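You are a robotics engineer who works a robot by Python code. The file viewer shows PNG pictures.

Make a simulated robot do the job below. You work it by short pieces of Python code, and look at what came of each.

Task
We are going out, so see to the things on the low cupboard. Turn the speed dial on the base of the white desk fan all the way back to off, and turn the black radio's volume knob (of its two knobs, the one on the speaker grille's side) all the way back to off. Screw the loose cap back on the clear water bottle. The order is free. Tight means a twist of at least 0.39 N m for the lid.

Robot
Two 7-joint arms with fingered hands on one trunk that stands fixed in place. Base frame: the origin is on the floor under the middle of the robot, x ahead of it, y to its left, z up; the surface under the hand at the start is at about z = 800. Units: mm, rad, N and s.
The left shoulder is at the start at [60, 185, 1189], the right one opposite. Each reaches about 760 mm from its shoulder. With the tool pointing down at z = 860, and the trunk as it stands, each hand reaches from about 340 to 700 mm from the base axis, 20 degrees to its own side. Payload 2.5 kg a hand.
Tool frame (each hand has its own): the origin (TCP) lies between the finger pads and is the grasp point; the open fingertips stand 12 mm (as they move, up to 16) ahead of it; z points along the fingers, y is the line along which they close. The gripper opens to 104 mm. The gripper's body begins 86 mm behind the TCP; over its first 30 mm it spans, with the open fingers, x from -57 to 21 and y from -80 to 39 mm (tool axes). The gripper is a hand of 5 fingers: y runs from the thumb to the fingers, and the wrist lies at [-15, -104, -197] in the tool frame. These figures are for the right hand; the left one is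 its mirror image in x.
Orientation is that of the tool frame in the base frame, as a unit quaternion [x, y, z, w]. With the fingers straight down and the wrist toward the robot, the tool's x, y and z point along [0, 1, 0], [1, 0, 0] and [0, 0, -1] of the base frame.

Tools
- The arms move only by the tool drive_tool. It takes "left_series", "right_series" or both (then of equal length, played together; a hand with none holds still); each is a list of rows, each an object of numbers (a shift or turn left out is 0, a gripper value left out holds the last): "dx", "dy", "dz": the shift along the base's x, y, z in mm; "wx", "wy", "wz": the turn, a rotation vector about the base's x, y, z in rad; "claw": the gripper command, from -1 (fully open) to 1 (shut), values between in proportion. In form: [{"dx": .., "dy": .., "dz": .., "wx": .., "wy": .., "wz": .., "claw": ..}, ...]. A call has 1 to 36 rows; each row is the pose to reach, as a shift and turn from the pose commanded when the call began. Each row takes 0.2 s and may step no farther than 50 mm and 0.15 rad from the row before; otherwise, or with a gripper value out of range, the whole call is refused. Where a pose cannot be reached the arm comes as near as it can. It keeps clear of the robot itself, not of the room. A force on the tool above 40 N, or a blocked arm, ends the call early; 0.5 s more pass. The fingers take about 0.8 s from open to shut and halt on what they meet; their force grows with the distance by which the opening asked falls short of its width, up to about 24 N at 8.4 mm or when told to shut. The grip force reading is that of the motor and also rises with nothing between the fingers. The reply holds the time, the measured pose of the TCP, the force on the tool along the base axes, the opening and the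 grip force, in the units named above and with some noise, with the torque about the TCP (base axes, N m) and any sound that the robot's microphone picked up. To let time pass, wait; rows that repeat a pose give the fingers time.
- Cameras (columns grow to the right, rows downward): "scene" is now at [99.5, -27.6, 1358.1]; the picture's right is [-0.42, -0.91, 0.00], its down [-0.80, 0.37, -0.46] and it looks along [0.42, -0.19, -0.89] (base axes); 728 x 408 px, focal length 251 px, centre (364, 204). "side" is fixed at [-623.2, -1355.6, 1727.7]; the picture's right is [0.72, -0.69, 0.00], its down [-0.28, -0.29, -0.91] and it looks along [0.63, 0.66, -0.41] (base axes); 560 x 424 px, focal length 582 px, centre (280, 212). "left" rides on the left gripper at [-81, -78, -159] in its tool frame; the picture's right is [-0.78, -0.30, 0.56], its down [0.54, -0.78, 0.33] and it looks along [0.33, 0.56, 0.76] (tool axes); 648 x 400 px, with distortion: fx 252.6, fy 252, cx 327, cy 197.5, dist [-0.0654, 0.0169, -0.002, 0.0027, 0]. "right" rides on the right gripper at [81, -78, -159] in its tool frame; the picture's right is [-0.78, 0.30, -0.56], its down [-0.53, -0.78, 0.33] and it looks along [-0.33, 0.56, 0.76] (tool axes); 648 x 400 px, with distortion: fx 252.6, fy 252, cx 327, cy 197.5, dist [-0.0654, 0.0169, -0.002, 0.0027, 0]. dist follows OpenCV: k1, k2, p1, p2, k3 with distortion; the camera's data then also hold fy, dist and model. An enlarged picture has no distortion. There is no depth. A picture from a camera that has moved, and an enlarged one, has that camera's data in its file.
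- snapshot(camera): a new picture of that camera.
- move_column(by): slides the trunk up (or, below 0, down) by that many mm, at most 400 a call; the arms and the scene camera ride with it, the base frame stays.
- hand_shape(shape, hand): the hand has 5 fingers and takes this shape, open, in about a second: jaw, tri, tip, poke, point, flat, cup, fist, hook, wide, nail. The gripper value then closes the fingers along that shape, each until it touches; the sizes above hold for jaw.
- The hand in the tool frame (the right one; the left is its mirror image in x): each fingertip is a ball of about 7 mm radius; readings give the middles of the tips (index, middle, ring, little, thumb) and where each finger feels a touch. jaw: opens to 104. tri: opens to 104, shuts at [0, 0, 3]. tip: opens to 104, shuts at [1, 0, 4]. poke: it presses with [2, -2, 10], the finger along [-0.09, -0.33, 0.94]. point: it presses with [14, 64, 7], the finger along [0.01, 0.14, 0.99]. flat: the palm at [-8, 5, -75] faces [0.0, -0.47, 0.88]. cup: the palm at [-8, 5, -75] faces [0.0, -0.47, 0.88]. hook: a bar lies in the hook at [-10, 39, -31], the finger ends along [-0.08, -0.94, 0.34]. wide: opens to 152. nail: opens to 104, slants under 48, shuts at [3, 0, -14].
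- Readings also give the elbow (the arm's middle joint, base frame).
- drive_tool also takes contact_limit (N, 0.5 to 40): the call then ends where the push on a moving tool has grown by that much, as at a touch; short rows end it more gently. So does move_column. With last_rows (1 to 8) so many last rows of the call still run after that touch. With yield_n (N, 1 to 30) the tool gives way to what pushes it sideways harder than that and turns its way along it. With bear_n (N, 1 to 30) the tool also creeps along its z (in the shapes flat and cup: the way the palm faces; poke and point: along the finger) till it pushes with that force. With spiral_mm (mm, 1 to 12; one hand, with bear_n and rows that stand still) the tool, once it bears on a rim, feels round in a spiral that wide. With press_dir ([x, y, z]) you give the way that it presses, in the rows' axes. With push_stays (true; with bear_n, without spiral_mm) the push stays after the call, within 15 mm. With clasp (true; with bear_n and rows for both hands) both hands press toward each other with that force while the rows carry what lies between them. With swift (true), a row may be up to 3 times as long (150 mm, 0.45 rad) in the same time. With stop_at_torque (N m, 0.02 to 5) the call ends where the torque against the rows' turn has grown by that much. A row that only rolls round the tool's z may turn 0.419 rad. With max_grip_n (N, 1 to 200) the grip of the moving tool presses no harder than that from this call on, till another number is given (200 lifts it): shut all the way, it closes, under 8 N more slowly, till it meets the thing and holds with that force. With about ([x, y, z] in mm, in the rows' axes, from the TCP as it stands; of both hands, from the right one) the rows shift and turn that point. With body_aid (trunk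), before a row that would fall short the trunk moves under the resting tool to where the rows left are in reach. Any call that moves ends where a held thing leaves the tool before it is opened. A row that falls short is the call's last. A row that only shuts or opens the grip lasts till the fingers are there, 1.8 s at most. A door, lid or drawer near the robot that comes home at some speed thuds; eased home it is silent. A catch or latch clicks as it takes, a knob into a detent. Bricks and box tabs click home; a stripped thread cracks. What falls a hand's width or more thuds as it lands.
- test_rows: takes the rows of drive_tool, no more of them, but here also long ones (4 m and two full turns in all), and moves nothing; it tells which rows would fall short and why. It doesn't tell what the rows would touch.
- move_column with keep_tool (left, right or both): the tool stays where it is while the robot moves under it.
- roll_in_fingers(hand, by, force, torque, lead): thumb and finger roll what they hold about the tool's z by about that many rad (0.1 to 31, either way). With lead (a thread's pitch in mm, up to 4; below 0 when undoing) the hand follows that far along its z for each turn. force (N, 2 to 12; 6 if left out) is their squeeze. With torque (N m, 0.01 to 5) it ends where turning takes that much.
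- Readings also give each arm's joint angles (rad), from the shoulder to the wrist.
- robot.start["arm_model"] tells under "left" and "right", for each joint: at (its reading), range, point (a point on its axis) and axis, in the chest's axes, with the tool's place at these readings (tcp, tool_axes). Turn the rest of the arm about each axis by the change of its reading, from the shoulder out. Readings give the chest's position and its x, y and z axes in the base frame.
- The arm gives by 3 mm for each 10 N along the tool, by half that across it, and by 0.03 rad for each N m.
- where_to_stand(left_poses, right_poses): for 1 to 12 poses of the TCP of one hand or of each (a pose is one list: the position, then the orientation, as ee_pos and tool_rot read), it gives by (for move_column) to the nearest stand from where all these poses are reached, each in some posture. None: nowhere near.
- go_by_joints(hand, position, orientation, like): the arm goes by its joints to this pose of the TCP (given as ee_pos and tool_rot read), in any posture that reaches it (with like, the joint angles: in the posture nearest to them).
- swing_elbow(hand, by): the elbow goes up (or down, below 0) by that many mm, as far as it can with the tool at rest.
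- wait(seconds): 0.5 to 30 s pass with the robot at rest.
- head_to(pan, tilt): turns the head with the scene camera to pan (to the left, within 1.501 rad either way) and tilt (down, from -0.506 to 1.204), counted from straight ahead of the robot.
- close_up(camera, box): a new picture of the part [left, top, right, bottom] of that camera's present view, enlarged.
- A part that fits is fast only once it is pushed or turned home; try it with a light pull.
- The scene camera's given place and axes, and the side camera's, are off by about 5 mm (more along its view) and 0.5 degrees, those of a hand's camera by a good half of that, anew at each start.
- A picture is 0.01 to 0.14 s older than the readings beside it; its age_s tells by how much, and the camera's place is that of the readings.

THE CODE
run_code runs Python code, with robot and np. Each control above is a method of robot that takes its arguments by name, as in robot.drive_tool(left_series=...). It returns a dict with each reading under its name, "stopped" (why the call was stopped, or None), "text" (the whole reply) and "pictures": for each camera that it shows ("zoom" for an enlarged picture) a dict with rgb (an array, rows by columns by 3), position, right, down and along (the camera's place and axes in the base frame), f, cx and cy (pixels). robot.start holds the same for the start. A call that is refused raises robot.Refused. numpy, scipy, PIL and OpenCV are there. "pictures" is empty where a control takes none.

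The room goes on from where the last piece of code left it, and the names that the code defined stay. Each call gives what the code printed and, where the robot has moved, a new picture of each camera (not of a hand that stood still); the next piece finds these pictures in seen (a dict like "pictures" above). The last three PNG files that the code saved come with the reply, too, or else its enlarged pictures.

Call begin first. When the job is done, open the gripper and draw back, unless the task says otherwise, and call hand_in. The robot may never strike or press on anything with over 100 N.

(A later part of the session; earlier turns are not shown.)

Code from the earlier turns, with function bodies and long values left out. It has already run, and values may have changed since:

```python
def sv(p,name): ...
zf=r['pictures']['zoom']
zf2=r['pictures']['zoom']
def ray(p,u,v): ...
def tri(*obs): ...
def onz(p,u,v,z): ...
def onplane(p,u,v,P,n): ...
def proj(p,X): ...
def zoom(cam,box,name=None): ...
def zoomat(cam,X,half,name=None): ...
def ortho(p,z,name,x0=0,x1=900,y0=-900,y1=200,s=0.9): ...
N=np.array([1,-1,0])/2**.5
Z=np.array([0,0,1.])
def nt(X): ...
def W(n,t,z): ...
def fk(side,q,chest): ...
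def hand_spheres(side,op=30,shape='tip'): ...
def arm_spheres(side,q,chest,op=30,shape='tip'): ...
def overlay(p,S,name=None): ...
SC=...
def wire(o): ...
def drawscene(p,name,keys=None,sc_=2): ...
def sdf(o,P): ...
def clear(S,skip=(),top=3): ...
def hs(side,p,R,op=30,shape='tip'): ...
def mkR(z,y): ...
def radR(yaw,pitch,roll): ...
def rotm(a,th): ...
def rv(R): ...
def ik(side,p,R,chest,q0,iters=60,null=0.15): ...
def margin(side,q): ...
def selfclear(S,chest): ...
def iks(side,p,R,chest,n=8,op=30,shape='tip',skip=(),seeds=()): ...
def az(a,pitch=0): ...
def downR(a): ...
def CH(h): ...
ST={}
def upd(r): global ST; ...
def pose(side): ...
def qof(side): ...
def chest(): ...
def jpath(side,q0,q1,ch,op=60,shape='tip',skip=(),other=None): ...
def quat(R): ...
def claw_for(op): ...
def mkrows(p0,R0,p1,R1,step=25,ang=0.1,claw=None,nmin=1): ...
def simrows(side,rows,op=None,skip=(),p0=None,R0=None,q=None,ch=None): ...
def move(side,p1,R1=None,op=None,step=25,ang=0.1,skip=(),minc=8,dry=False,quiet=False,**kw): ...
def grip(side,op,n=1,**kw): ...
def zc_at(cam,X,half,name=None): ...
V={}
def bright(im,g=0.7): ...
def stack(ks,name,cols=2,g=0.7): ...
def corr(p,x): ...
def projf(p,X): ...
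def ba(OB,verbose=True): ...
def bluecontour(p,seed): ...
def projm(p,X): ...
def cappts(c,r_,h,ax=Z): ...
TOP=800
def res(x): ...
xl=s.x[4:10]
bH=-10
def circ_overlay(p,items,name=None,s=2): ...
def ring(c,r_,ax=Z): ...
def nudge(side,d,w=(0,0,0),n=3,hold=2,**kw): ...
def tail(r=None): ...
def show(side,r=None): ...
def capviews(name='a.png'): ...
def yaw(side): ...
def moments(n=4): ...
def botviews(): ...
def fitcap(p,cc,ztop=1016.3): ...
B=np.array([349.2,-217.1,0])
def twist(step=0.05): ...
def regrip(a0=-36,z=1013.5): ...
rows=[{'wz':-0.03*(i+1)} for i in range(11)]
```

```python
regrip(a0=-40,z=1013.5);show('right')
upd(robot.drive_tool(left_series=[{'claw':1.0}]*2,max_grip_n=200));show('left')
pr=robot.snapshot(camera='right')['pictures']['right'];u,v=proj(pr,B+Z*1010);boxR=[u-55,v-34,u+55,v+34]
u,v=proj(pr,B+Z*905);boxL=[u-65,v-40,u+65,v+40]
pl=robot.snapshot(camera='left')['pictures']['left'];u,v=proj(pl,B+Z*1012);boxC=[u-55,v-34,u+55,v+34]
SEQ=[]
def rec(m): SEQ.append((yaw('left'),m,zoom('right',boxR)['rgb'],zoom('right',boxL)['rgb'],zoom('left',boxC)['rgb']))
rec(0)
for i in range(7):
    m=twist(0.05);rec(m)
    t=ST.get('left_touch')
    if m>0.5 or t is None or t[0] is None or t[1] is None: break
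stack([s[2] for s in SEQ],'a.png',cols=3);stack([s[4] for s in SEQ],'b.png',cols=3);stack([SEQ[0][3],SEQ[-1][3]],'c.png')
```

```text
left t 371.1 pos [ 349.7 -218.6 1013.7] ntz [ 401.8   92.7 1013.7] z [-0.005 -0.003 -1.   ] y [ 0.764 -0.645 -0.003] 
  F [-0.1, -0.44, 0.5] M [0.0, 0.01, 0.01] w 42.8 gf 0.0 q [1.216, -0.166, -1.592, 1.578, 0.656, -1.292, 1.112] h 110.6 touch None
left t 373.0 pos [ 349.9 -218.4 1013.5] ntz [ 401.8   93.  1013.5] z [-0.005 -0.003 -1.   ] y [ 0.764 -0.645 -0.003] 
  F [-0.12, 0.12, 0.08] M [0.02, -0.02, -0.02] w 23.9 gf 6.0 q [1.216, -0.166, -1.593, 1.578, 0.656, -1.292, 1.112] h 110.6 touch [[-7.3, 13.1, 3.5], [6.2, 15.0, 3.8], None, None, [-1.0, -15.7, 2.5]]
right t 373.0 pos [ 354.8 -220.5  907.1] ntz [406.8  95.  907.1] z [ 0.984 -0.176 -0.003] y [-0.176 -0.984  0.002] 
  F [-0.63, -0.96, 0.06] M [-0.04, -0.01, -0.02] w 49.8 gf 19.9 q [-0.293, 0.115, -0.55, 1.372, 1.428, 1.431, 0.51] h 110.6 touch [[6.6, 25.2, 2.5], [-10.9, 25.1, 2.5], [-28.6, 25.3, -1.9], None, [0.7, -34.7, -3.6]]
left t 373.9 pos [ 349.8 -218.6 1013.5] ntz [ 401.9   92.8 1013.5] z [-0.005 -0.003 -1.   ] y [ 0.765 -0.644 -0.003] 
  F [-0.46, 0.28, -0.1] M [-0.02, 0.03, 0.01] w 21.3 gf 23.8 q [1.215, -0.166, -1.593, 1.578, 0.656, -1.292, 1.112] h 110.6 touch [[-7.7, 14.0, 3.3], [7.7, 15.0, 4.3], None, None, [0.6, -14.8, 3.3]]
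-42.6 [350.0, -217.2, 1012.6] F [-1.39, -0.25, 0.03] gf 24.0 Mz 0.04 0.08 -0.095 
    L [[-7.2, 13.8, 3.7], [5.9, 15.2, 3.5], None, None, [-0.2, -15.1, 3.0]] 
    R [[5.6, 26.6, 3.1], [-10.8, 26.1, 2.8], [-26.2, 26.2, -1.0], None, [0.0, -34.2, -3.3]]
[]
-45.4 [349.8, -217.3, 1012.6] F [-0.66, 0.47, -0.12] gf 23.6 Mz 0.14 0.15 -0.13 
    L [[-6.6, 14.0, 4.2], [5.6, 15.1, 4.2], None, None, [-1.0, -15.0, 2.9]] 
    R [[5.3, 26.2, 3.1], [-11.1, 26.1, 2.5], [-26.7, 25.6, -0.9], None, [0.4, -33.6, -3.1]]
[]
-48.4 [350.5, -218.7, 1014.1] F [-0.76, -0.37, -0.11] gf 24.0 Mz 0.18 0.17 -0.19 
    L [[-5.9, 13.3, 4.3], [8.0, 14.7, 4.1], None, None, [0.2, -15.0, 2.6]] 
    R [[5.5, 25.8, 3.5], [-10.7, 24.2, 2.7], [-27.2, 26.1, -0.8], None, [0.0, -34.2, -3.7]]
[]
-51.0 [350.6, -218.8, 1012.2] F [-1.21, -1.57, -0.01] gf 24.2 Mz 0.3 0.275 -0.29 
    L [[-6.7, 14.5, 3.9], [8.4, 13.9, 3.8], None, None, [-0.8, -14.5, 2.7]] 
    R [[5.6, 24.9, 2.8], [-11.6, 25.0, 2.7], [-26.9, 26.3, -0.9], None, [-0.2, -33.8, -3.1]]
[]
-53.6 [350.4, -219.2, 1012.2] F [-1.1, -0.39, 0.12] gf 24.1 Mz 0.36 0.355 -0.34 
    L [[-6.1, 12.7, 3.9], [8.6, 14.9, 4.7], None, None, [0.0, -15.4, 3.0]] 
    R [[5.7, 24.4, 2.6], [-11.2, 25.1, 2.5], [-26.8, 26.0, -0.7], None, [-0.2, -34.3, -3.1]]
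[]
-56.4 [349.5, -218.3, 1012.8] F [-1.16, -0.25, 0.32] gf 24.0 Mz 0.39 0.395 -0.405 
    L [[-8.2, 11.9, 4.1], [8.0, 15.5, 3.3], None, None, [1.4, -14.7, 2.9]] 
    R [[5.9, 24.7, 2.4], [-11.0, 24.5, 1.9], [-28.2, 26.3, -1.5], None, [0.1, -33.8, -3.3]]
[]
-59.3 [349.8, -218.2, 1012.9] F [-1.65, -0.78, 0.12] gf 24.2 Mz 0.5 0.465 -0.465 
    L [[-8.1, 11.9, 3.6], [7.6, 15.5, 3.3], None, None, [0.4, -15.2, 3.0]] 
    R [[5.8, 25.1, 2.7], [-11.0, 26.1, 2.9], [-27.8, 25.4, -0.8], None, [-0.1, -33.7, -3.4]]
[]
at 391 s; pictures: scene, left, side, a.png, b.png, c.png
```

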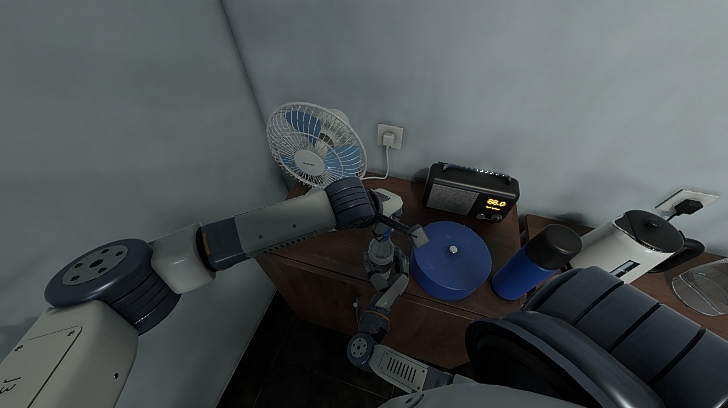

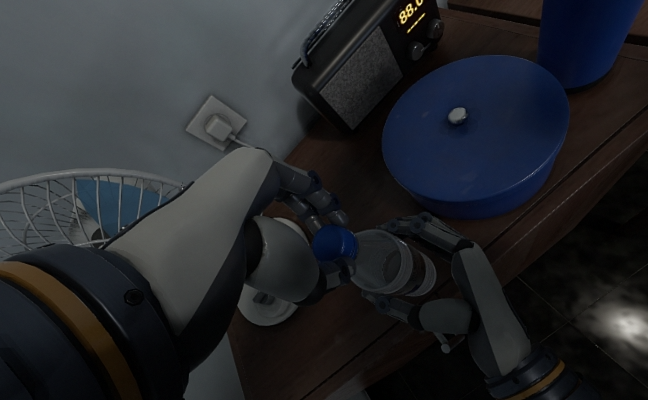

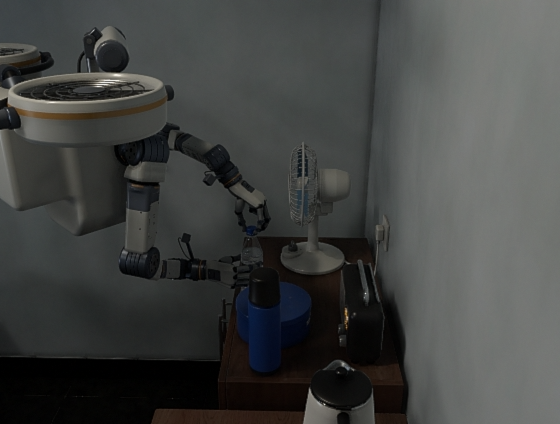

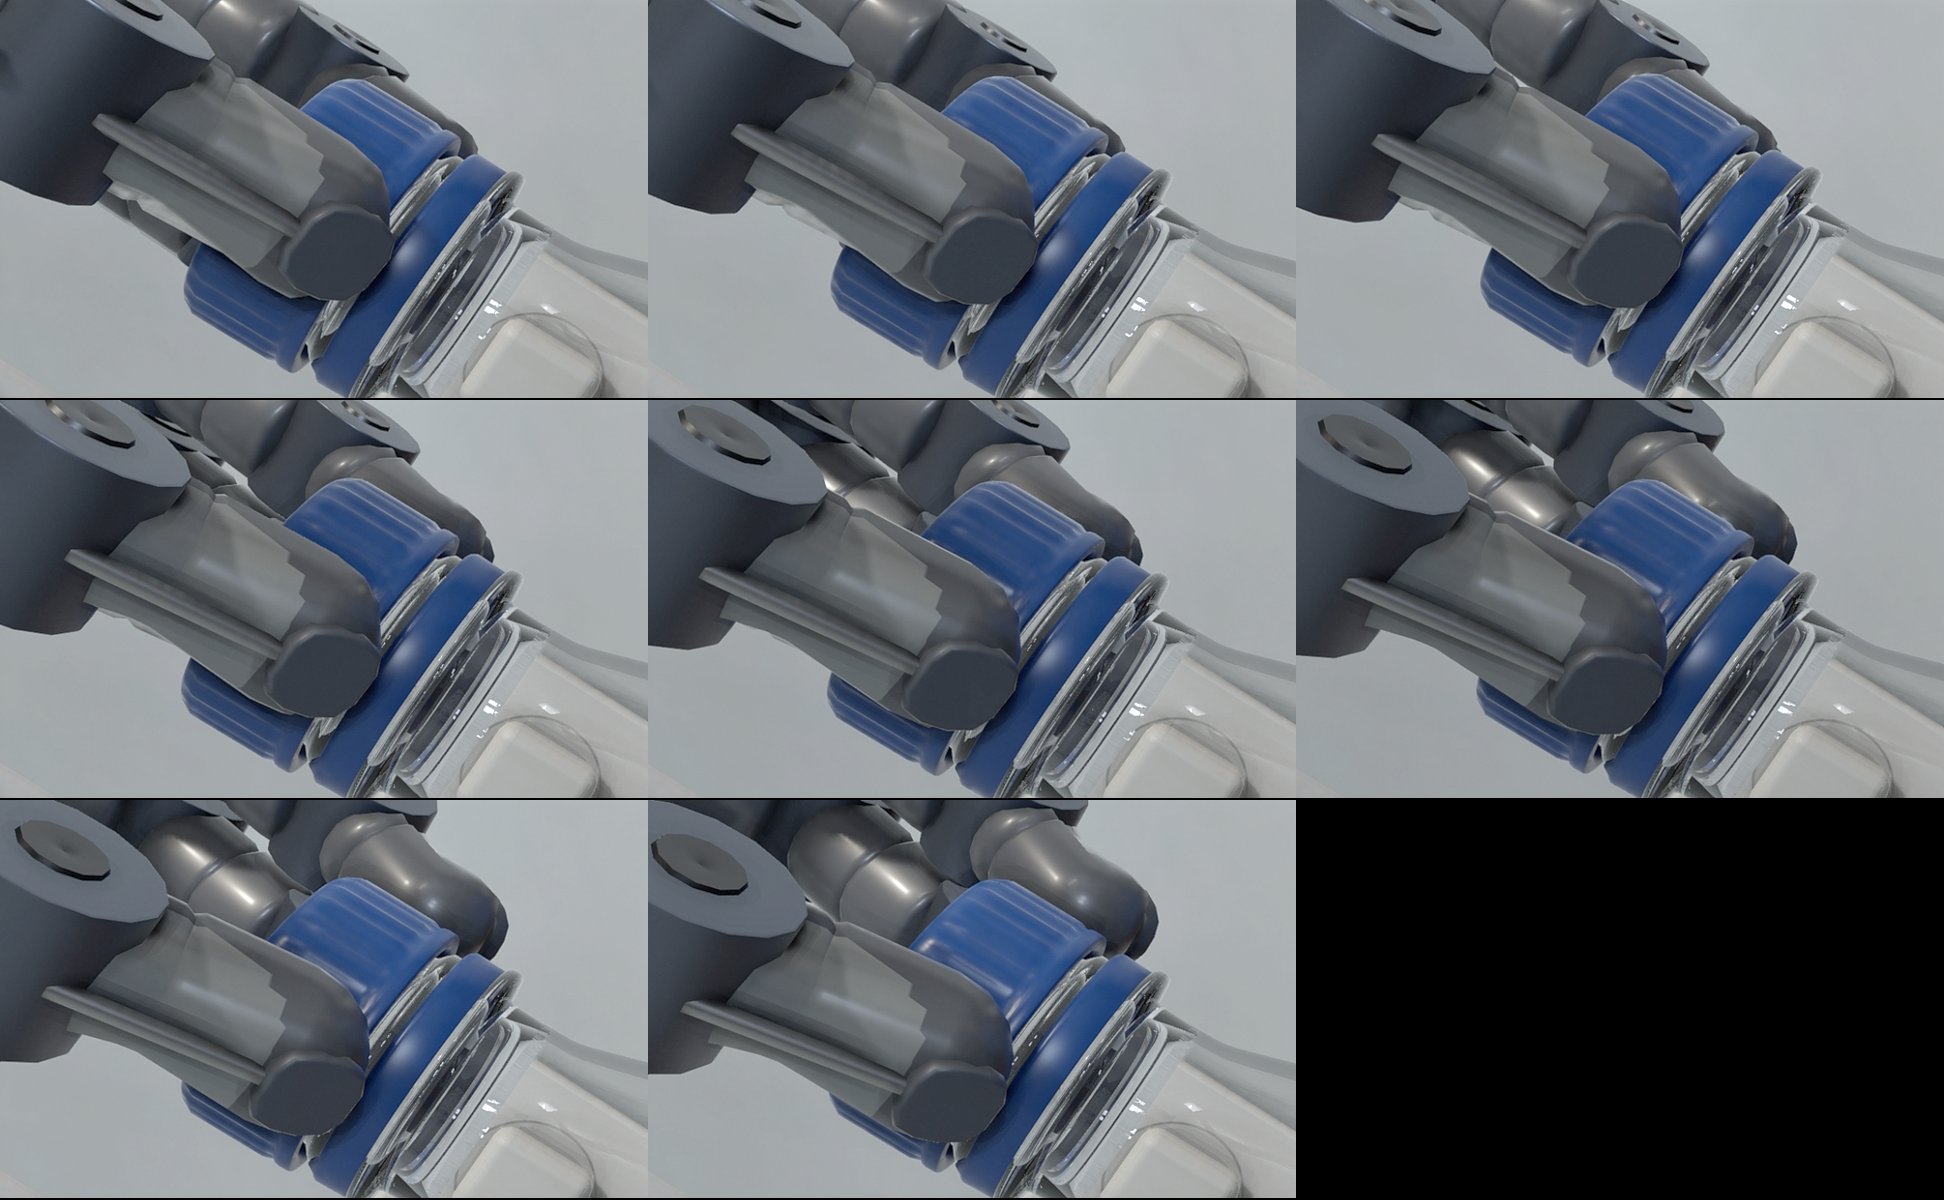

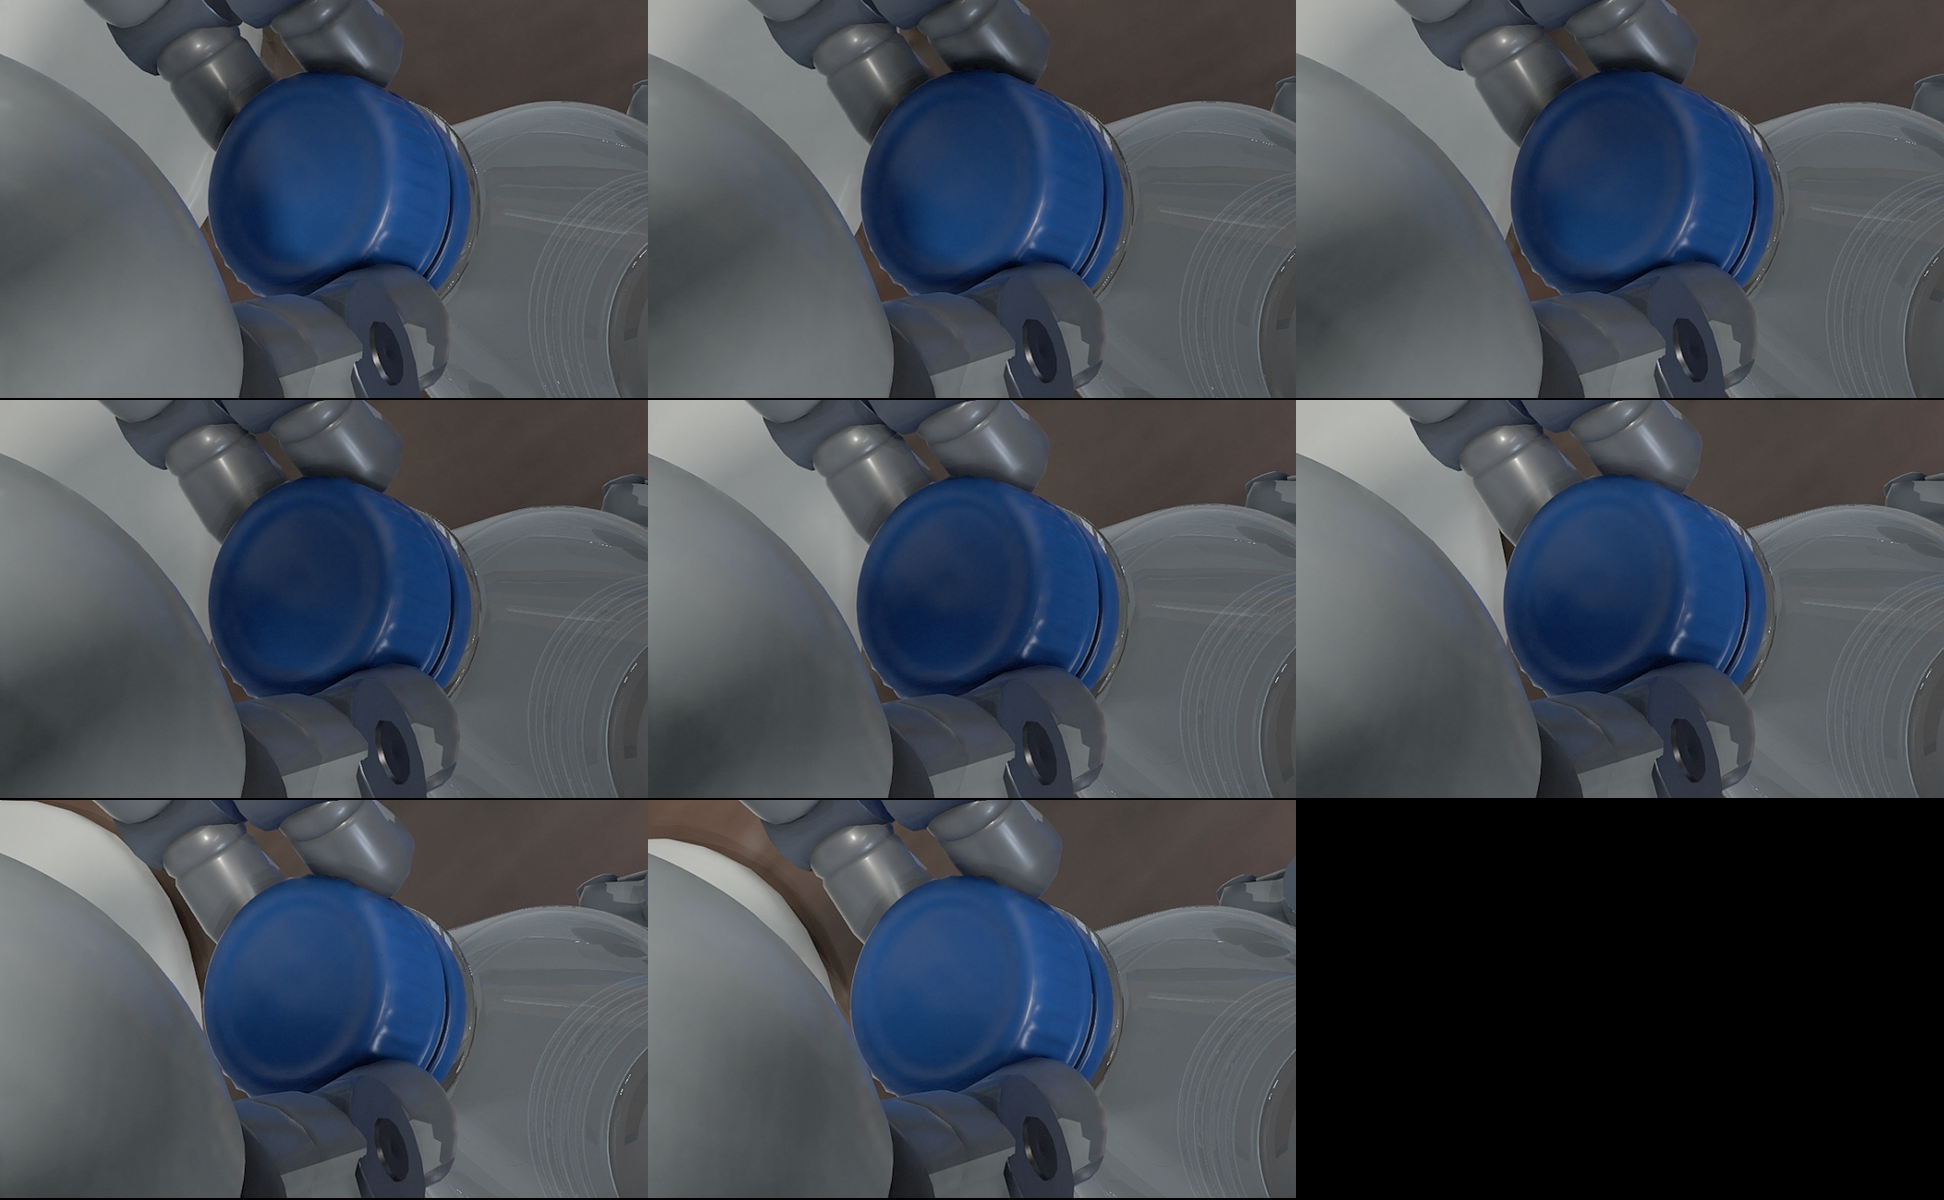

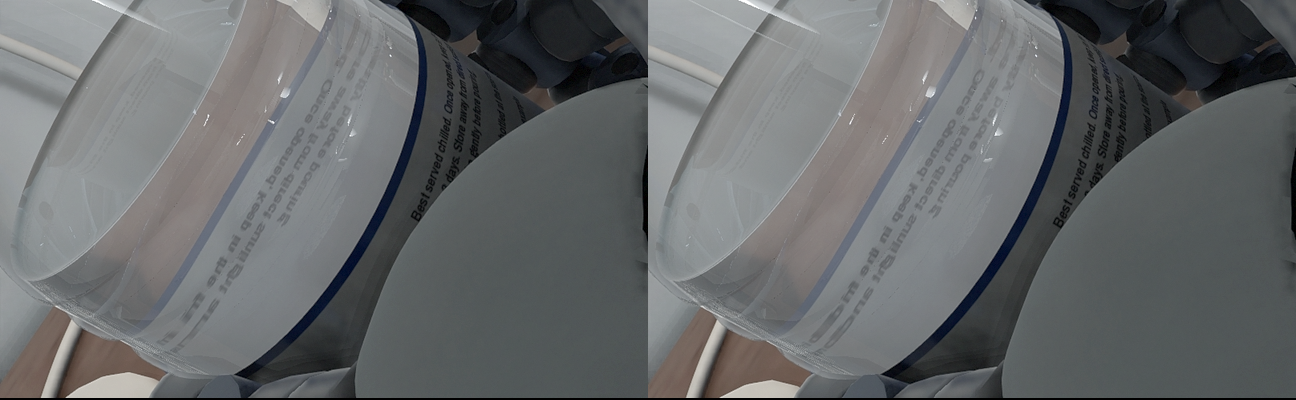

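```python
m=twist(0.035);print('held',m)
# relax the wind-up without turning backwards past zero torque
upd(robot.drive_tool(left_series=[{'wz':0.04},{'wz':0.08},{'wz':0.08}]));print(ST['left_moment'],ST['right_moment'])
upd(robot.drive_tool(left_series=[{'claw':1.0}]*2,max_grip_n=10));print(ST['left_moment'],ST['right_moment'])
upd(robot.drive_tool(left_series=[{'claw':1.0}]*2,max_grip_n=4));print(ST['left_moment'],ST['right_moment'])
grip('left',50,n=2);show('left')
nudge('left',[0,0,60],n=5,hold=1);show('right')
capviews()
```

```text
-61.3 [349.8, -218.4, 1012.9] F [-1.48, -0.7, 0.13] gf 23.8 Mz 0.48 0.485 -0.495 
    L [[-7.1, 11.8, 3.8], [7.6, 15.4, 4.2], None, None, [-0.8, -15.4, 3.3]] 
    R [[6.5, 24.9, 3.1], [-11.1, 25.1, 2.7], [-28.0, 25.5, -1.2], None, [0.1, -33.9, -3.2]]
[]
held 0.49
[0.04, -0.04, 0.35] [-0.04, 0.02, -0.43]
[0.02, -0.02, 0.22] [-0.08, 0.01, -0.3]
[0.0, 0.03, 0.13] [-0.07, 0.0, -0.17]
left t 398.7 pos [ 351.  -218.8 1012.8] ntz [ 402.9   93.5 1012.8] z [-0.002  0.001 -1.   ] y [ 0.534 -0.846 -0.002] 
  F [-0.74, -0.04, 0.2] M [0.01, -0.02, 0.02] w 50.1 gf 0.0 q [1.257, -0.101, -1.599, 1.559, 0.829, -1.077, 0.768] h 110.8 touch None
left t 400.2 pos [ 350.5 -217.3 1072.6] ntz [ 401.5   94.2 1072.6] z [-0.002  0.001 -1.   ] y [ 0.534 -0.846 -0.002] 
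  F [0.0, 0.4, 0.1] M [-0.03, 0.0, 0.01] w 50.1 gf 0.0 q [1.382, -0.099, -1.508, 1.618, 0.956, -1.173, 0.766] h 110.4 touch None
right t 400.2 pos [ 354.  -220.7  906.9] ntz [406.4  94.3 906.9] z [ 0.984 -0.176 -0.001] y [-0.176 -0.984  0.002] 
  F [-0.1, -0.5, 0.3] M [-0.04, -0.04, 0.02] w 49.6 gf 19.4 q [-0.293, 0.115, -0.55, 1.372, 1.426, 1.431, 0.51] h 110.4 touch [[5.9, 26.7, 3.0], [-11.2, 25.6, 3.0], [-27.6, 25.8, -0.8], None, [-0.4, -33.8, -2.9]]
at 401 s; pictures: scene, left, side, a.png
```

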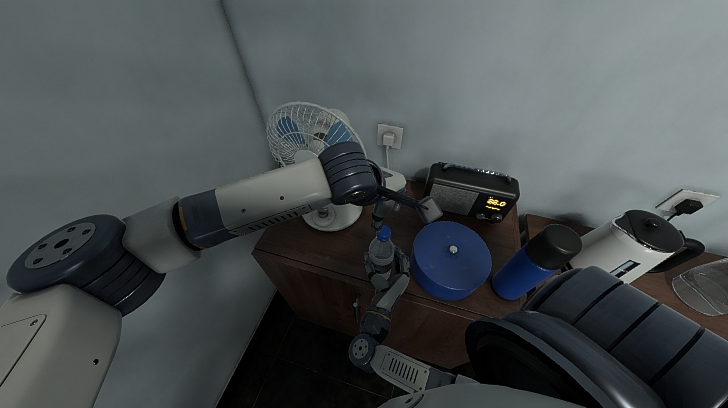

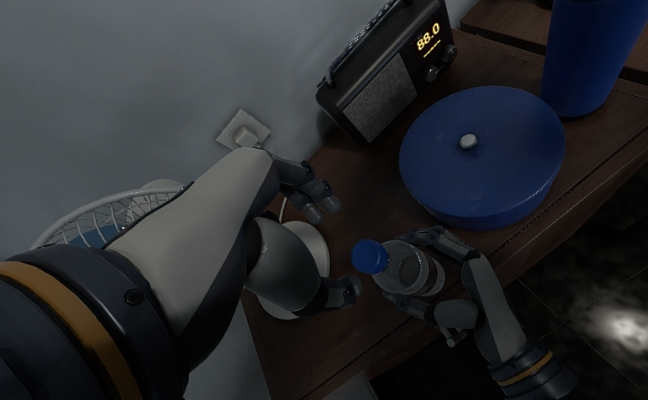

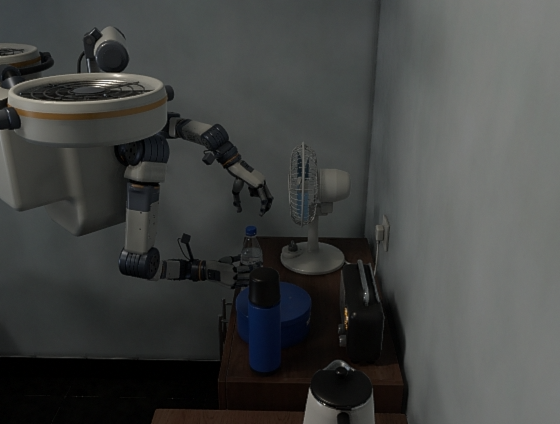

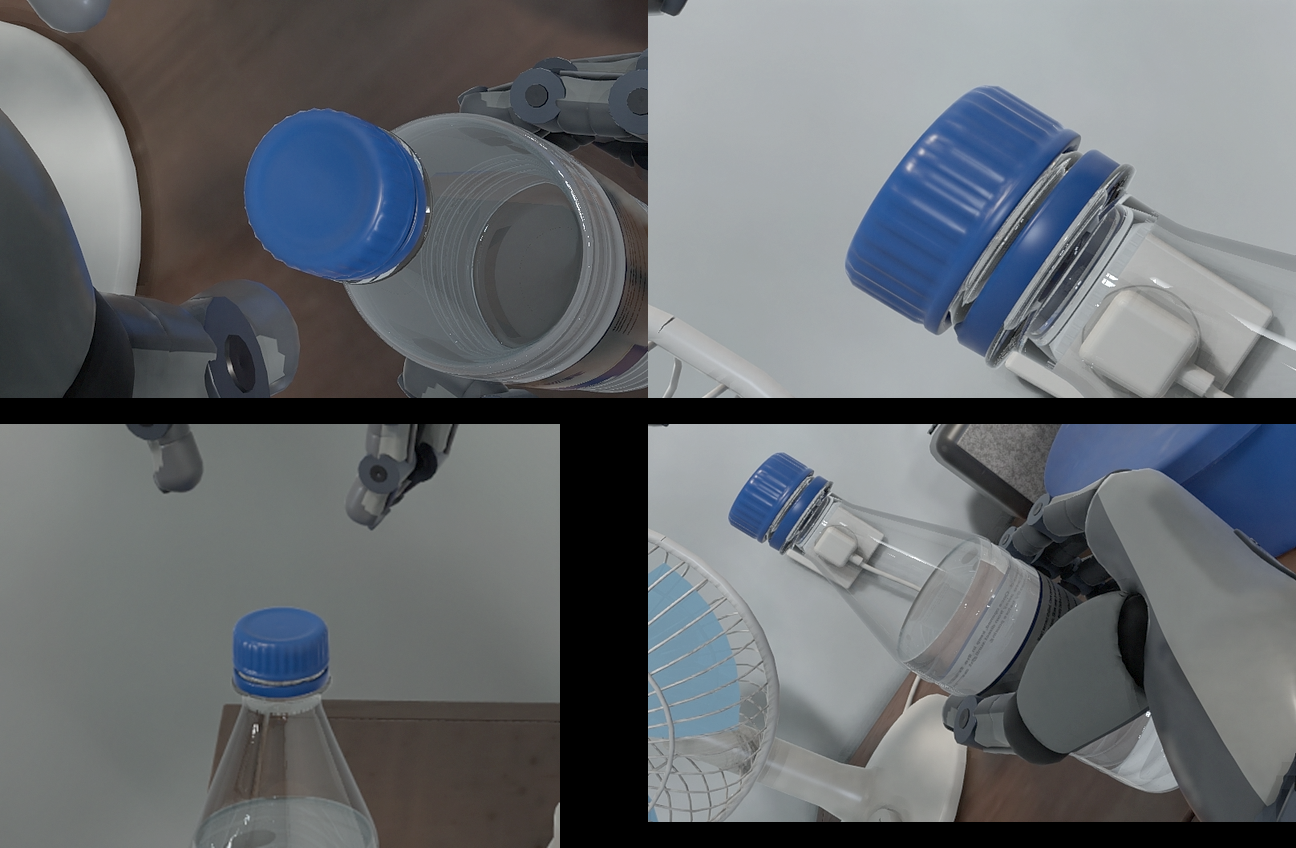

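```python
upd(robot.drive_tool(right_series=[{'claw':1.0}]*2,max_grip_n=5))
grip('right',66,n=2);grip('right',90,n=2);show('right')
n_,t_,_=nt(B);SC['bottle']=('cyl',n_,t_,32,TOP,950);SC['neck']=('cyl',n_,t_,18,950,1018)
p,R=pose('right');move('right',p-az(bH)*60,step=8,skip=('bottle',),contact_limit=3)
move('right',p-az(bH)*110,step=15)
move('left',[380,-60,1100],downR(-70))
V['h6']=zc_at('scene',B+Z*900,45);V['s4']=zc_at('side',B+Z*920,55)
V['d4']=zc_at('left',W(519,307,850),34);V['d5']=zc_at('scene',W(519,307,850),24)
stack(['h6','s4','d4','d5'],'a.png')
```

```text
right t 406.4 pos [ 354.3 -220.6  906.8] ntz [406.5  94.5 906.8] z [ 0.984 -0.176 -0.001] y [-0.176 -0.984  0.002] 
  F [-0.03, 0.18, 0.26] M [0.0, 0.0, 0.01] w 90.2 gf 0.0 q [-0.293, 0.115, -0.55, 1.374, 1.428, 1.431, 0.51] h 110.4 touch None
  sim {'hand': (19.5, 'pot', 4, 4), 'arm': (138.7, 'top', 6, 0), 'other': 111, 'ikerr': np.float64(0.0), 'margin': 0.5, 'q': array([-0.46,  0.1 , -0.56,  1.43,  1.32,  1.49,  0.58])}
right t 409.3 pos [ 296.3 -209.3  907.3] ntz [357.5  61.5 907.3] z [ 0.985 -0.175 -0.001] y [-0.175 -0.985  0.003] 
  F [-0.5, 0.1, -0.7] M [0.01, 0.01, 0.04] w 90.2 gf 0.1 q [-0.443, 0.12, -0.588, 1.435, 1.356, 1.51, 0.564] h 110.4 touch None
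  sim {'hand': (22.7, 'pot', 4, 0), 'arm': (188.2, 'top', 6, 0), 'other': 120, 'ikerr': np.float64(0.0), 'margin': 0.45, 'q': array([-0.57,  0.1 , -0.59,  1.44,  1.27,  1.56,  0.64])}
right t 410.6 pos [ 247.5 -202.   905.2] ntz [317.8  32.2 905.2] z [ 0.985 -0.175 -0.001] y [-0.175 -0.985  0.003] 
  F [-0.2, 0.1, 0.6] M [-0.02, 0.01, -0.03] w 90.2 gf 0.0 q [-0.543, 0.134, -0.646, 1.435, 1.319, 1.602, 0.634] h 110.6 touch None
  sim {'hand': (46.6, 'neck', 4, 0), 'arm': (203.5, 'cage', 6, 0), 'other': 130, 'ikerr': np.float64(0.0), 'margin': 0.39, 'q': array([ 1.42,  0.5 , -1.41,  1.95,  1.33, -1.07,  0.24])}
left t 412.6 pos [ 379.2  -61.8 1100.7] ntz [ 311.8  224.4 1100.7] z [ 0.001 -0.004 -1.   ] y [ 0.348 -0.937  0.004] 
  F [-0.5, 0.0, -0.5] M [0.02, 0.06, -0.03] w 50.1 gf 0.0 q [1.415, 0.497, -1.41, 1.955, 1.321, -1.068, 0.257] h 110.5 touch None
at 413 s; pictures: scene, right, left, side, a.png
```

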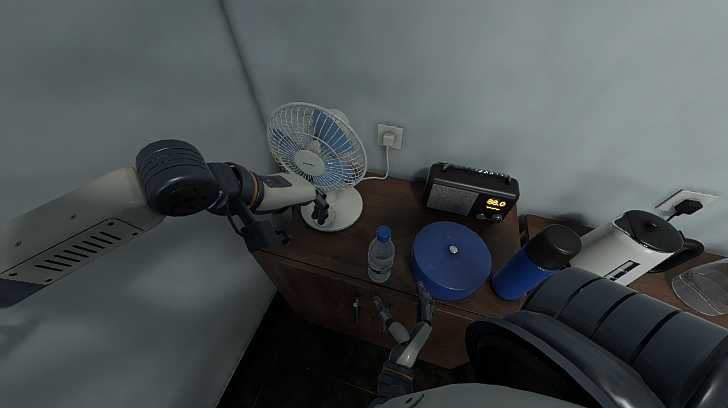

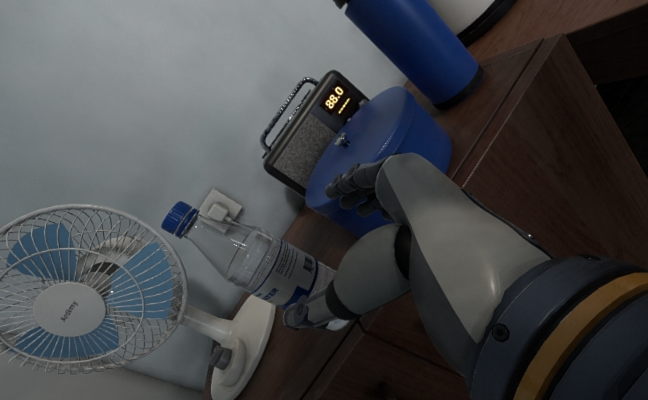

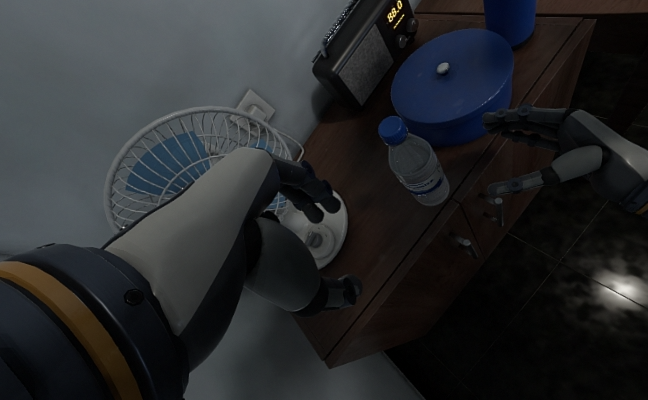

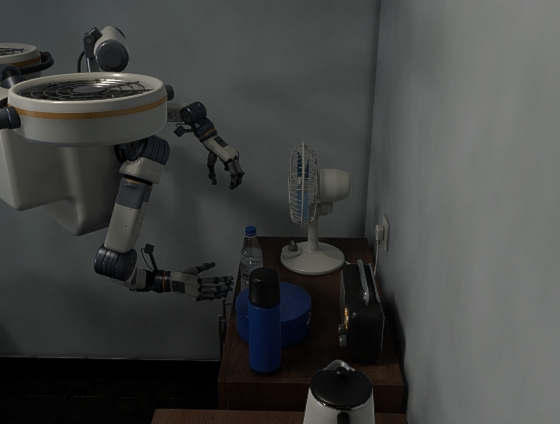

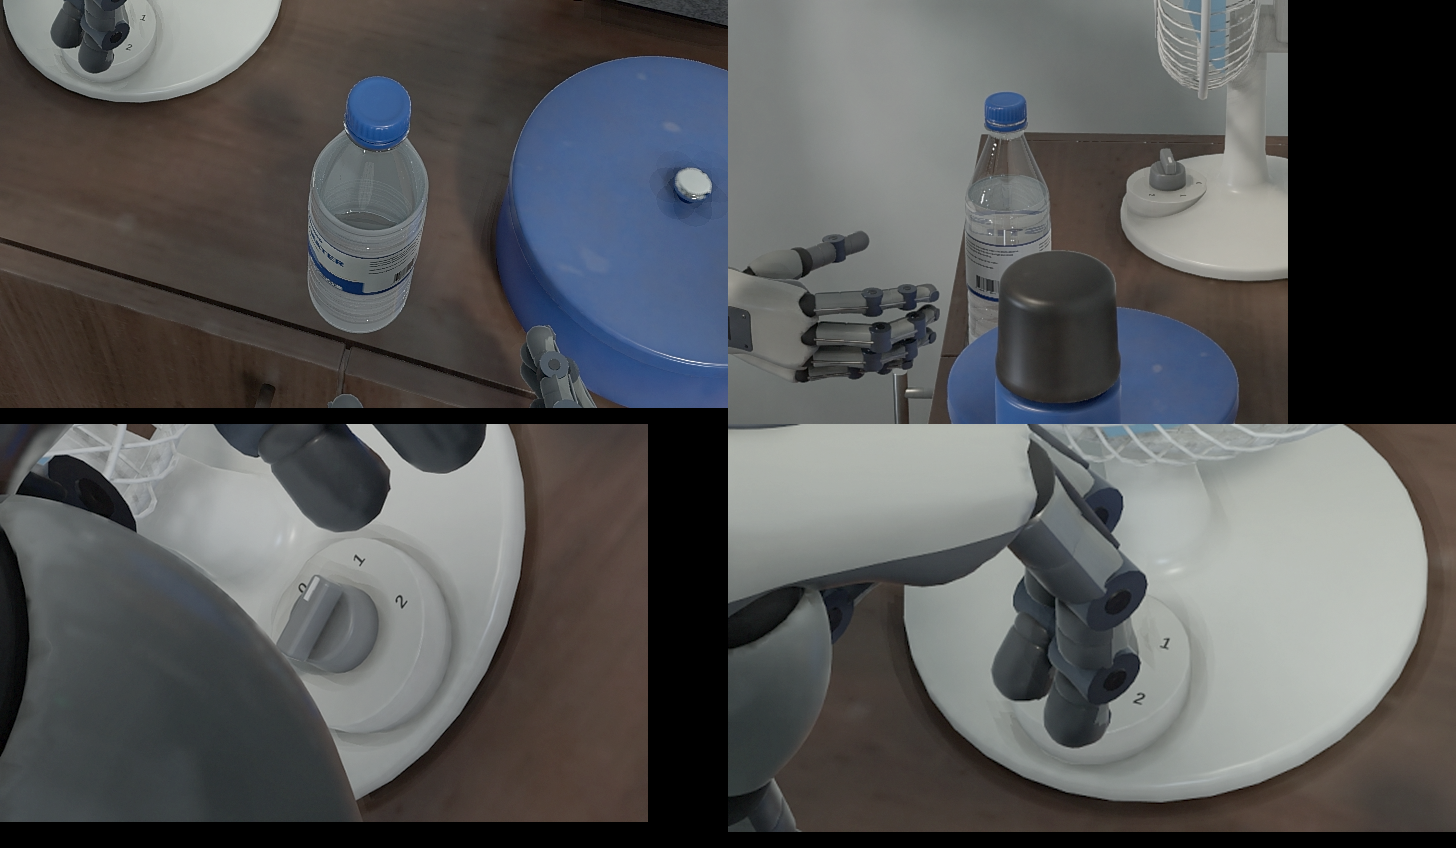

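```python
V['zf']=zf;V['zf2']=zf2
cL=lambda k:corr(V[k],xl)
L0=tri((cL('d1'),325,130),(cL('d4'),303,164),(zf2,346,217));L1=tri((cL('d1'),383,94),(cL('d4'),359,136),(zf2,323,264),(zf,470,214));L2=tri((cL('d1'),433,153),(cL('d4'),401,178),(zf2,246,259),(zf,430,285));MK=tri((cL('d1'),327,165),(cL('d4'),314,163),(zf2,288,189),(zf,399,157))
print(L0,L1,L2,MK)
print('left only',tri((cL('d1'),383,94),(cL('d4'),359,136)),tri((cL('d1'),327,165),(cL('d4'),314,163)))
P=np.array([L0[0][:2],L1[0][:2],L2[0][:2]]);c=np.linalg.solve(2*(P[1:]-P[0]),(P[1:]**2).sum(1)-(P[0]**2).sum());print('centre',c,[np.degrees(np.arctan2(*(x-c)[::-1])).round() for x in P],np.linalg.norm(P[0]-c))
D=np.array([583.,-151,858])
for ph in (20,30,40,50):
    o=[]
    for a in (-106,-90,-70,-50,-35):
        R=mkR(az(a,ph),az(a+90));H=hs('left',D-R[:,2]*3.5,R,24)
        o.append(clear(H[H[:,4]!=4],skip=('dial',),top=1)[0])
    print(ph,o)
for h in (110,30,-50):
    for a in (-106,-40):
        R=mkR(az(a,35),az(a+90));print(h,a,iks('left',D,R,CH(h),n=3,seeds=[[1,0.1,-1.4,1,1,-0.5,0]])[:2])
```

```text
(array([ 604.9, -168. ,  839.4]), [0.8, 0.6, 1.4]) (array([ 579.3, -175.2,  837.3]), [2.0, 1.7, 0.5, 3.3]) (array([ 560.9, -156.2,  837.1]), [2.1, 1.5, 0.5, 3.4]) (array([ 579.5, -158.2,  865.2]), [1.9, 1.0, 0.2, 3.0])
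left only (array([ 580.3, -174.7,  838.8]), [0.1, 0.1]) (array([ 579.6, -157.6,  867.2]), [0.4, 0.4])
centre [ 586.08642709 -150.21840745] [np.float64(-43.0), np.float64(-105.0), np.float64(-167.0)] 25.886976634058783
20 [(6.0, 'fanbase', 3), (7.3, 'fanbase', 3), (13.8, 'fanbase', 3), (14.9, 'fanring', 3), (15.3, 'fanring', 3)]
30 [(16.9, 'fanbase', 3), (18.8, 'fanbase', 3), (19.4, 'fanring', 3), (19.7, 'fanring', 3), (20.1, 'fanring', 3)]
40 [(20.8, 'cage', 1), (24.7, 'fanring', 3), (24.8, 'fanring', 3), (25.1, 'fanring', 3), (21.5, 'cage', 5)]
50 [(7.9, 'cage', 1), (14.7, 'cage', 1), (23.5, 'cage', 1), (12.7, 'cage', 5), (-10.2, 'cage', 5)]
110 -106 []
110 -40 []
30 -106 []
30 -40 [(array([ 0.75, -0.37, -1.14,  0.6 , -0.62, -0.93,  2.73]), 0.03, (21.6, 'bottle', 6), 125, array([ 231.,   71., 1044.]))]
-50 -106 [(array([ 1.05, -0.09, -0.91,  0.49,  1.75, -0.67, -0.05]), 0.31, (78.1, 'cage', 5), 143, array([ 297.,  145., 1017.])), (array([ 1.38, -0.11, -2.36,  0.49, -2.59, -0.53, -0.6 ]), 0.2, (78.1, 'cage', 5), 135, array([ 318.,  141., 1075.]))]
-50 -40 [(array([ 0.81, -0.25, -1.14,  1.01, -0.41, -1.19,  2.49]), 0.15, (17.2, 'bottle', 6), 142, array([250., 101., 967.])), (array([ 1.35, -0.26, -2.05,  1.01, -2.74,  1.19, -0.05]), 0.12, (27.6, 'bottle', 6), 129, array([ 307.,   98., 1075.]))]
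at 413 s; pictures: none, as the robot has not moved
```

```python
D=np.array([586.,-150.2,859.5]);nD,tD,_=nt(D)
SC['dial']=('cyl',nD,tD,13,837,866);SC['fanring']=('cyl',nD,tD,33,TOP,838)
SC['handles']=('box',300,346,20,160,560,760)
def dialR(a,ph=38): return mkR(az(a,ph),az(a+90))
for h in (-60,-110,-160):
    q=np.array([1.05,-0.09,-0.91,0.49,1.75,-0.67,-0.05]);o=[]
    for a in range(-107,-34,4):
        R=dialR(a);q,e=ik('left',D-R[:,2]*3.5,R,CH(h),q,iters=30,null=0.05);S=arm_spheres('left',q,CH(h),24)
        if (a+107)%12==0: print(h,a,q.round(2),round(e,1),round(margin('left',q),2),clear(S[S[:,4]!=4],skip=('dial',),top=2),round(selfclear(S,CH(h))))
p,R=pose('right')
move('right',p-N*100-Z*15,dry=True)
print(robot.test_rows(right_series=mkrows(p,R,p-N*100-Z*15,R))['text'][-400:])
```

```text
-60 -107 [ 1.1  -0.07 -0.97  0.53  1.7  -0.69  0.04] 0.0 0.33 [(22.0, 'cage', 1), (22.8, 'fanring', 3)] 143
-60 -95 [ 1.07  0.1  -1.23  0.93  1.27 -0.44  0.83] 0.0 0.5 [(22.8, 'fanring', 3), (27.1, 'cage', 1)] 150
-60 -83 [ 0.97  0.11 -1.17  1.13  0.55 -0.55  1.54] 0.0 0.51 [(22.8, 'fanring', 3), (30.9, 'fanbase', 3)] 153
-60 -71 [ 0.86  0.04 -1.07  1.22  0.14 -0.76  1.85] 0.0 0.44 [(22.8, 'fanring', 3), (33.7, 'fanbase', 3)] 153
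-60 -59 [ 0.82 -0.05 -1.06  1.23 -0.12 -0.96  2.09] 0.0 0.35 [(22.8, 'fanring', 3), (36.3, 'fanbase', 3)] 151
-60 -47 [ 0.83 -0.17 -1.1   1.14 -0.28 -1.15  2.3 ] 0.0 0.24 [(22.8, 'fanring', 3), (38.1, 'fanbase', 3)] 147
-60 -35 [ 0.88 -0.31 -1.16  0.96 -0.34 -1.31  2.5 ] 0.0 0.1 [(1.4, 'bottle', 6), (15.2, 'neck', 6)] 140
-110 -107 [ 1.16  0.02 -1.04  0.73  1.63 -0.71  0.29] 0.0 0.42 [(22.0, 'cage', 1), (22.8, 'fanring', 3)] 144
-110 -95 [ 1.16  0.15 -1.24  1.06  1.19 -0.53  1.01] 0.0 0.55 [(22.8, 'fanring', 3), (27.1, 'cage', 1)] 148
-110 -83 [ 1.08  0.15 -1.2   1.24  0.61 -0.66  1.6 ] 0.0 0.55 [(22.8, 'fanring', 3), (30.9, 'fanbase', 3)] 151
-110 -71 [ 0.98  0.08 -1.11  1.33  0.25 -0.88  1.88] 0.0 0.48 [(22.8, 'fanring', 3), (33.7, 'fanbase', 3)] 151
-110 -59 [ 0.94 -0.02 -1.1   1.33  0.   -1.09  2.08] 0.0 0.38 [(22.8, 'fanring', 3), (36.3, 'fanbase', 3)] 149
-110 -47 [ 0.94 -0.14 -1.12  1.25 -0.15 -1.28  2.26] 0.0 0.26 [(22.8, 'fanring', 3), (38.1, 'fanbase', 3)] 145
-110 -35 [ 0.98 -0.28 -1.17  1.08 -0.22 -1.44  2.44] 0.0 0.12 [(0.5, 'bottle', 6), (14.3, 'neck', 6)] 139
-160 -107 [ 1.25  0.06 -1.07  0.83  1.59 -0.76  0.45] 0.0 0.47 [(22.0, 'cage', 1), (22.8, 'fanring', 3)] 142
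-160 -95 [ 1.25  0.18 -1.23  1.13  1.19 -0.62  1.1 ] 0.0 0.58 [(22.8, 'fanring', 3), (27.1, 'cage', 1)] 146
-160 -83 [ 1.2   0.18 -1.22  1.3   0.7  -0.75  1.64] 0.0 0.58 [(22.8, 'fanring', 3), (30.9, 'fanbase', 3)] 148
-160 -71 [ 1.12  0.11 -1.15  1.39  0.37 -0.98  1.91] 0.0 0.51 [(22.8, 'fanring', 3), (33.7, 'fanbase', 3)] 148
-160 -59 [ 1.08  0.   -1.13  1.39  0.14 -1.2   2.1 ] 0.0 0.41 [(22.8, 'fanring', 3), (36.3, 'fanbase', 3)] 146
-160 -47 [ 1.08 -0.12 -1.15  1.32 -0.01 -1.39  2.26] 0.0 0.28 [(22.8, 'fanring', 3), (38.1, 'fanbase', 3)] 142
-160 -35 [ 1.12 -0.26 -1.19  1.15 -0.08 -1.54  2.42] 0.0 0.14 [(0.2, 'bottle', 6), (14.0, 'neck', 6)] 135
  sim {'hand': (49.4, 'pot', 4, 0), 'arm': (207.3, 'handles', 6, 0), 'other': 217, 'ikerr': np.float64(0.0), 'margin': 0.24, 'q': array([-0.6 , -0.09, -0.68,  1.14,  1.14,  1.77,  0.8 ])}
every row is in reach
right fingertips at the last pose, as now bent (base frame): [[170.0, -183.0, 898.0], [170.0, -183.0, 881.0], [166.0, -184.0, 864.0], [150.0, -180.0, 849.0], [187.0, -80.0, 892.0]]
at 415 s; pictures: scene, side
```

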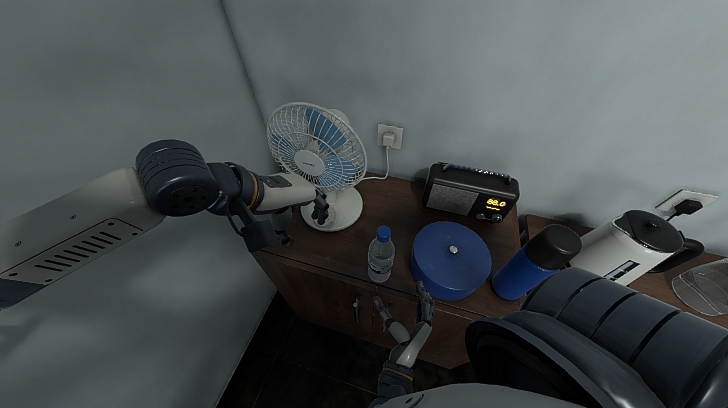

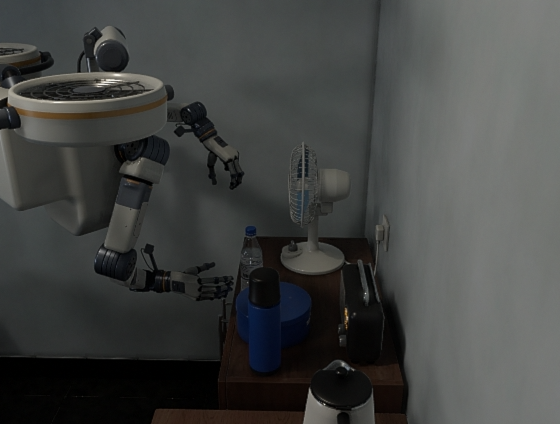

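```python
p,R=pose('right');move('right',p-N*100-Z*15,quiet=True)
upd(robot.hand_shape(shape='tip',hand='right'));grip('right',36,max_grip_n=8)
upd(robot.hand_shape(shape='tip',hand='left'));grip('left',30,max_grip_n=8)
p,R=pose('left');move('left',[440,10,1130],dialR(-95,50))
for s_ in ('left','right'):
    print(s_,[clear(arm_spheres(s_,qof(s_),chest()-Z*d,36),top=1) for d in (0,100,200)])
upd(robot.move_column(by=-200));show('left');show('right')
R=dialR(-105);move('left',D-R[:,2]*75,R)
V['d6']=zc_at('left',D-Z*8,40);V['d7']=zc_at('scene',D-Z*8,24);V['d8']=zc_at('side',D,36)
stack(['d6','d7','d8'],'a.png')
```

```text
sim {'hand': (142.0, 'cage', 3, 0), 'arm': (193.8, 'lwall', 8, 7), 'other': 223, 'ikerr': np.float64(0.0), 'margin': 0.38, 'q': array([ 1.1 ,  0.89, -1.14,  2.14,  0.99, -0.93,  1.4 ])}
left t 428.6 pos [ 441.    12.2 1131.4] ntz [ 303.2  320.5 1131.4] z [-0.058 -0.641 -0.765] y [ 0.996 -0.089 -0.001] 
  F [-0.2, 0.0, 0.8] M [-0.04, 0.0, 0.02] w 31.5 gf 0.0 q [1.127, 0.902, -1.168, 2.131, 1.004, -0.904, 1.405] h 110.7 touch None
left [[(173.1, 'cage', 4)], [(173.1, 'cage', 4)], [(123.4, 'top', 4)]]
right [[(128.9, 'handles', 3)], [(65.4, 'handles', 4)], [(58.6, 'handles', 4)]]
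left t 431.7 pos [441.   11.3 931.6] ntz [303.8 319.8 931.6] z [-0.058 -0.639 -0.767] y [ 0.996 -0.09  -0.   ] 
  F [0.4, 0.0, 0.2] M [0.03, 0.0, 0.02] w 31.5 gf 0.0 q [1.138, 0.904, -1.178, 2.131, 1.005, -0.899, 1.407] h -88.4 touch None
right t 431.7 pos [ 174.7 -131.6  691.7] ntz [216.6  30.5 691.7] z [ 0.984 -0.176 -0.001] y [-0.176 -0.984  0.002] 
  F [0.5, 0.8, 0.1] M [0.01, 0.05, -0.03] w 35.6 gf 0.0 q [-0.459, 0.04, -1.0, 1.127, 1.442, 1.965, 0.745] h -88.4 touch None
  sim {'hand': (27.0, 'cage', 3, 7), 'arm': (141.8, 'cage', 6, 7), 'other': 287, 'ikerr': np.float64(0.0), 'margin': 0.5, 'q': array([ 1.19,  0.18, -1.06,  0.85,  1.67, -0.76,  0.33])}
left t 434.1 pos [601.2 -92.8 905.5] ntz [490.7 359.5 905.5] z [-0.206 -0.761 -0.615] y [ 0.965 -0.264  0.002] 
  F [-0.2, -0.2, 0.3] M [0.0, 0.01, -0.03] w 31.5 gf 0.0 q [1.187, 0.18, -1.049, 0.85, 1.677, -0.759, 0.321] h -88.5 touch None
at 435 s; pictures: scene, right, left, side, a.png
```

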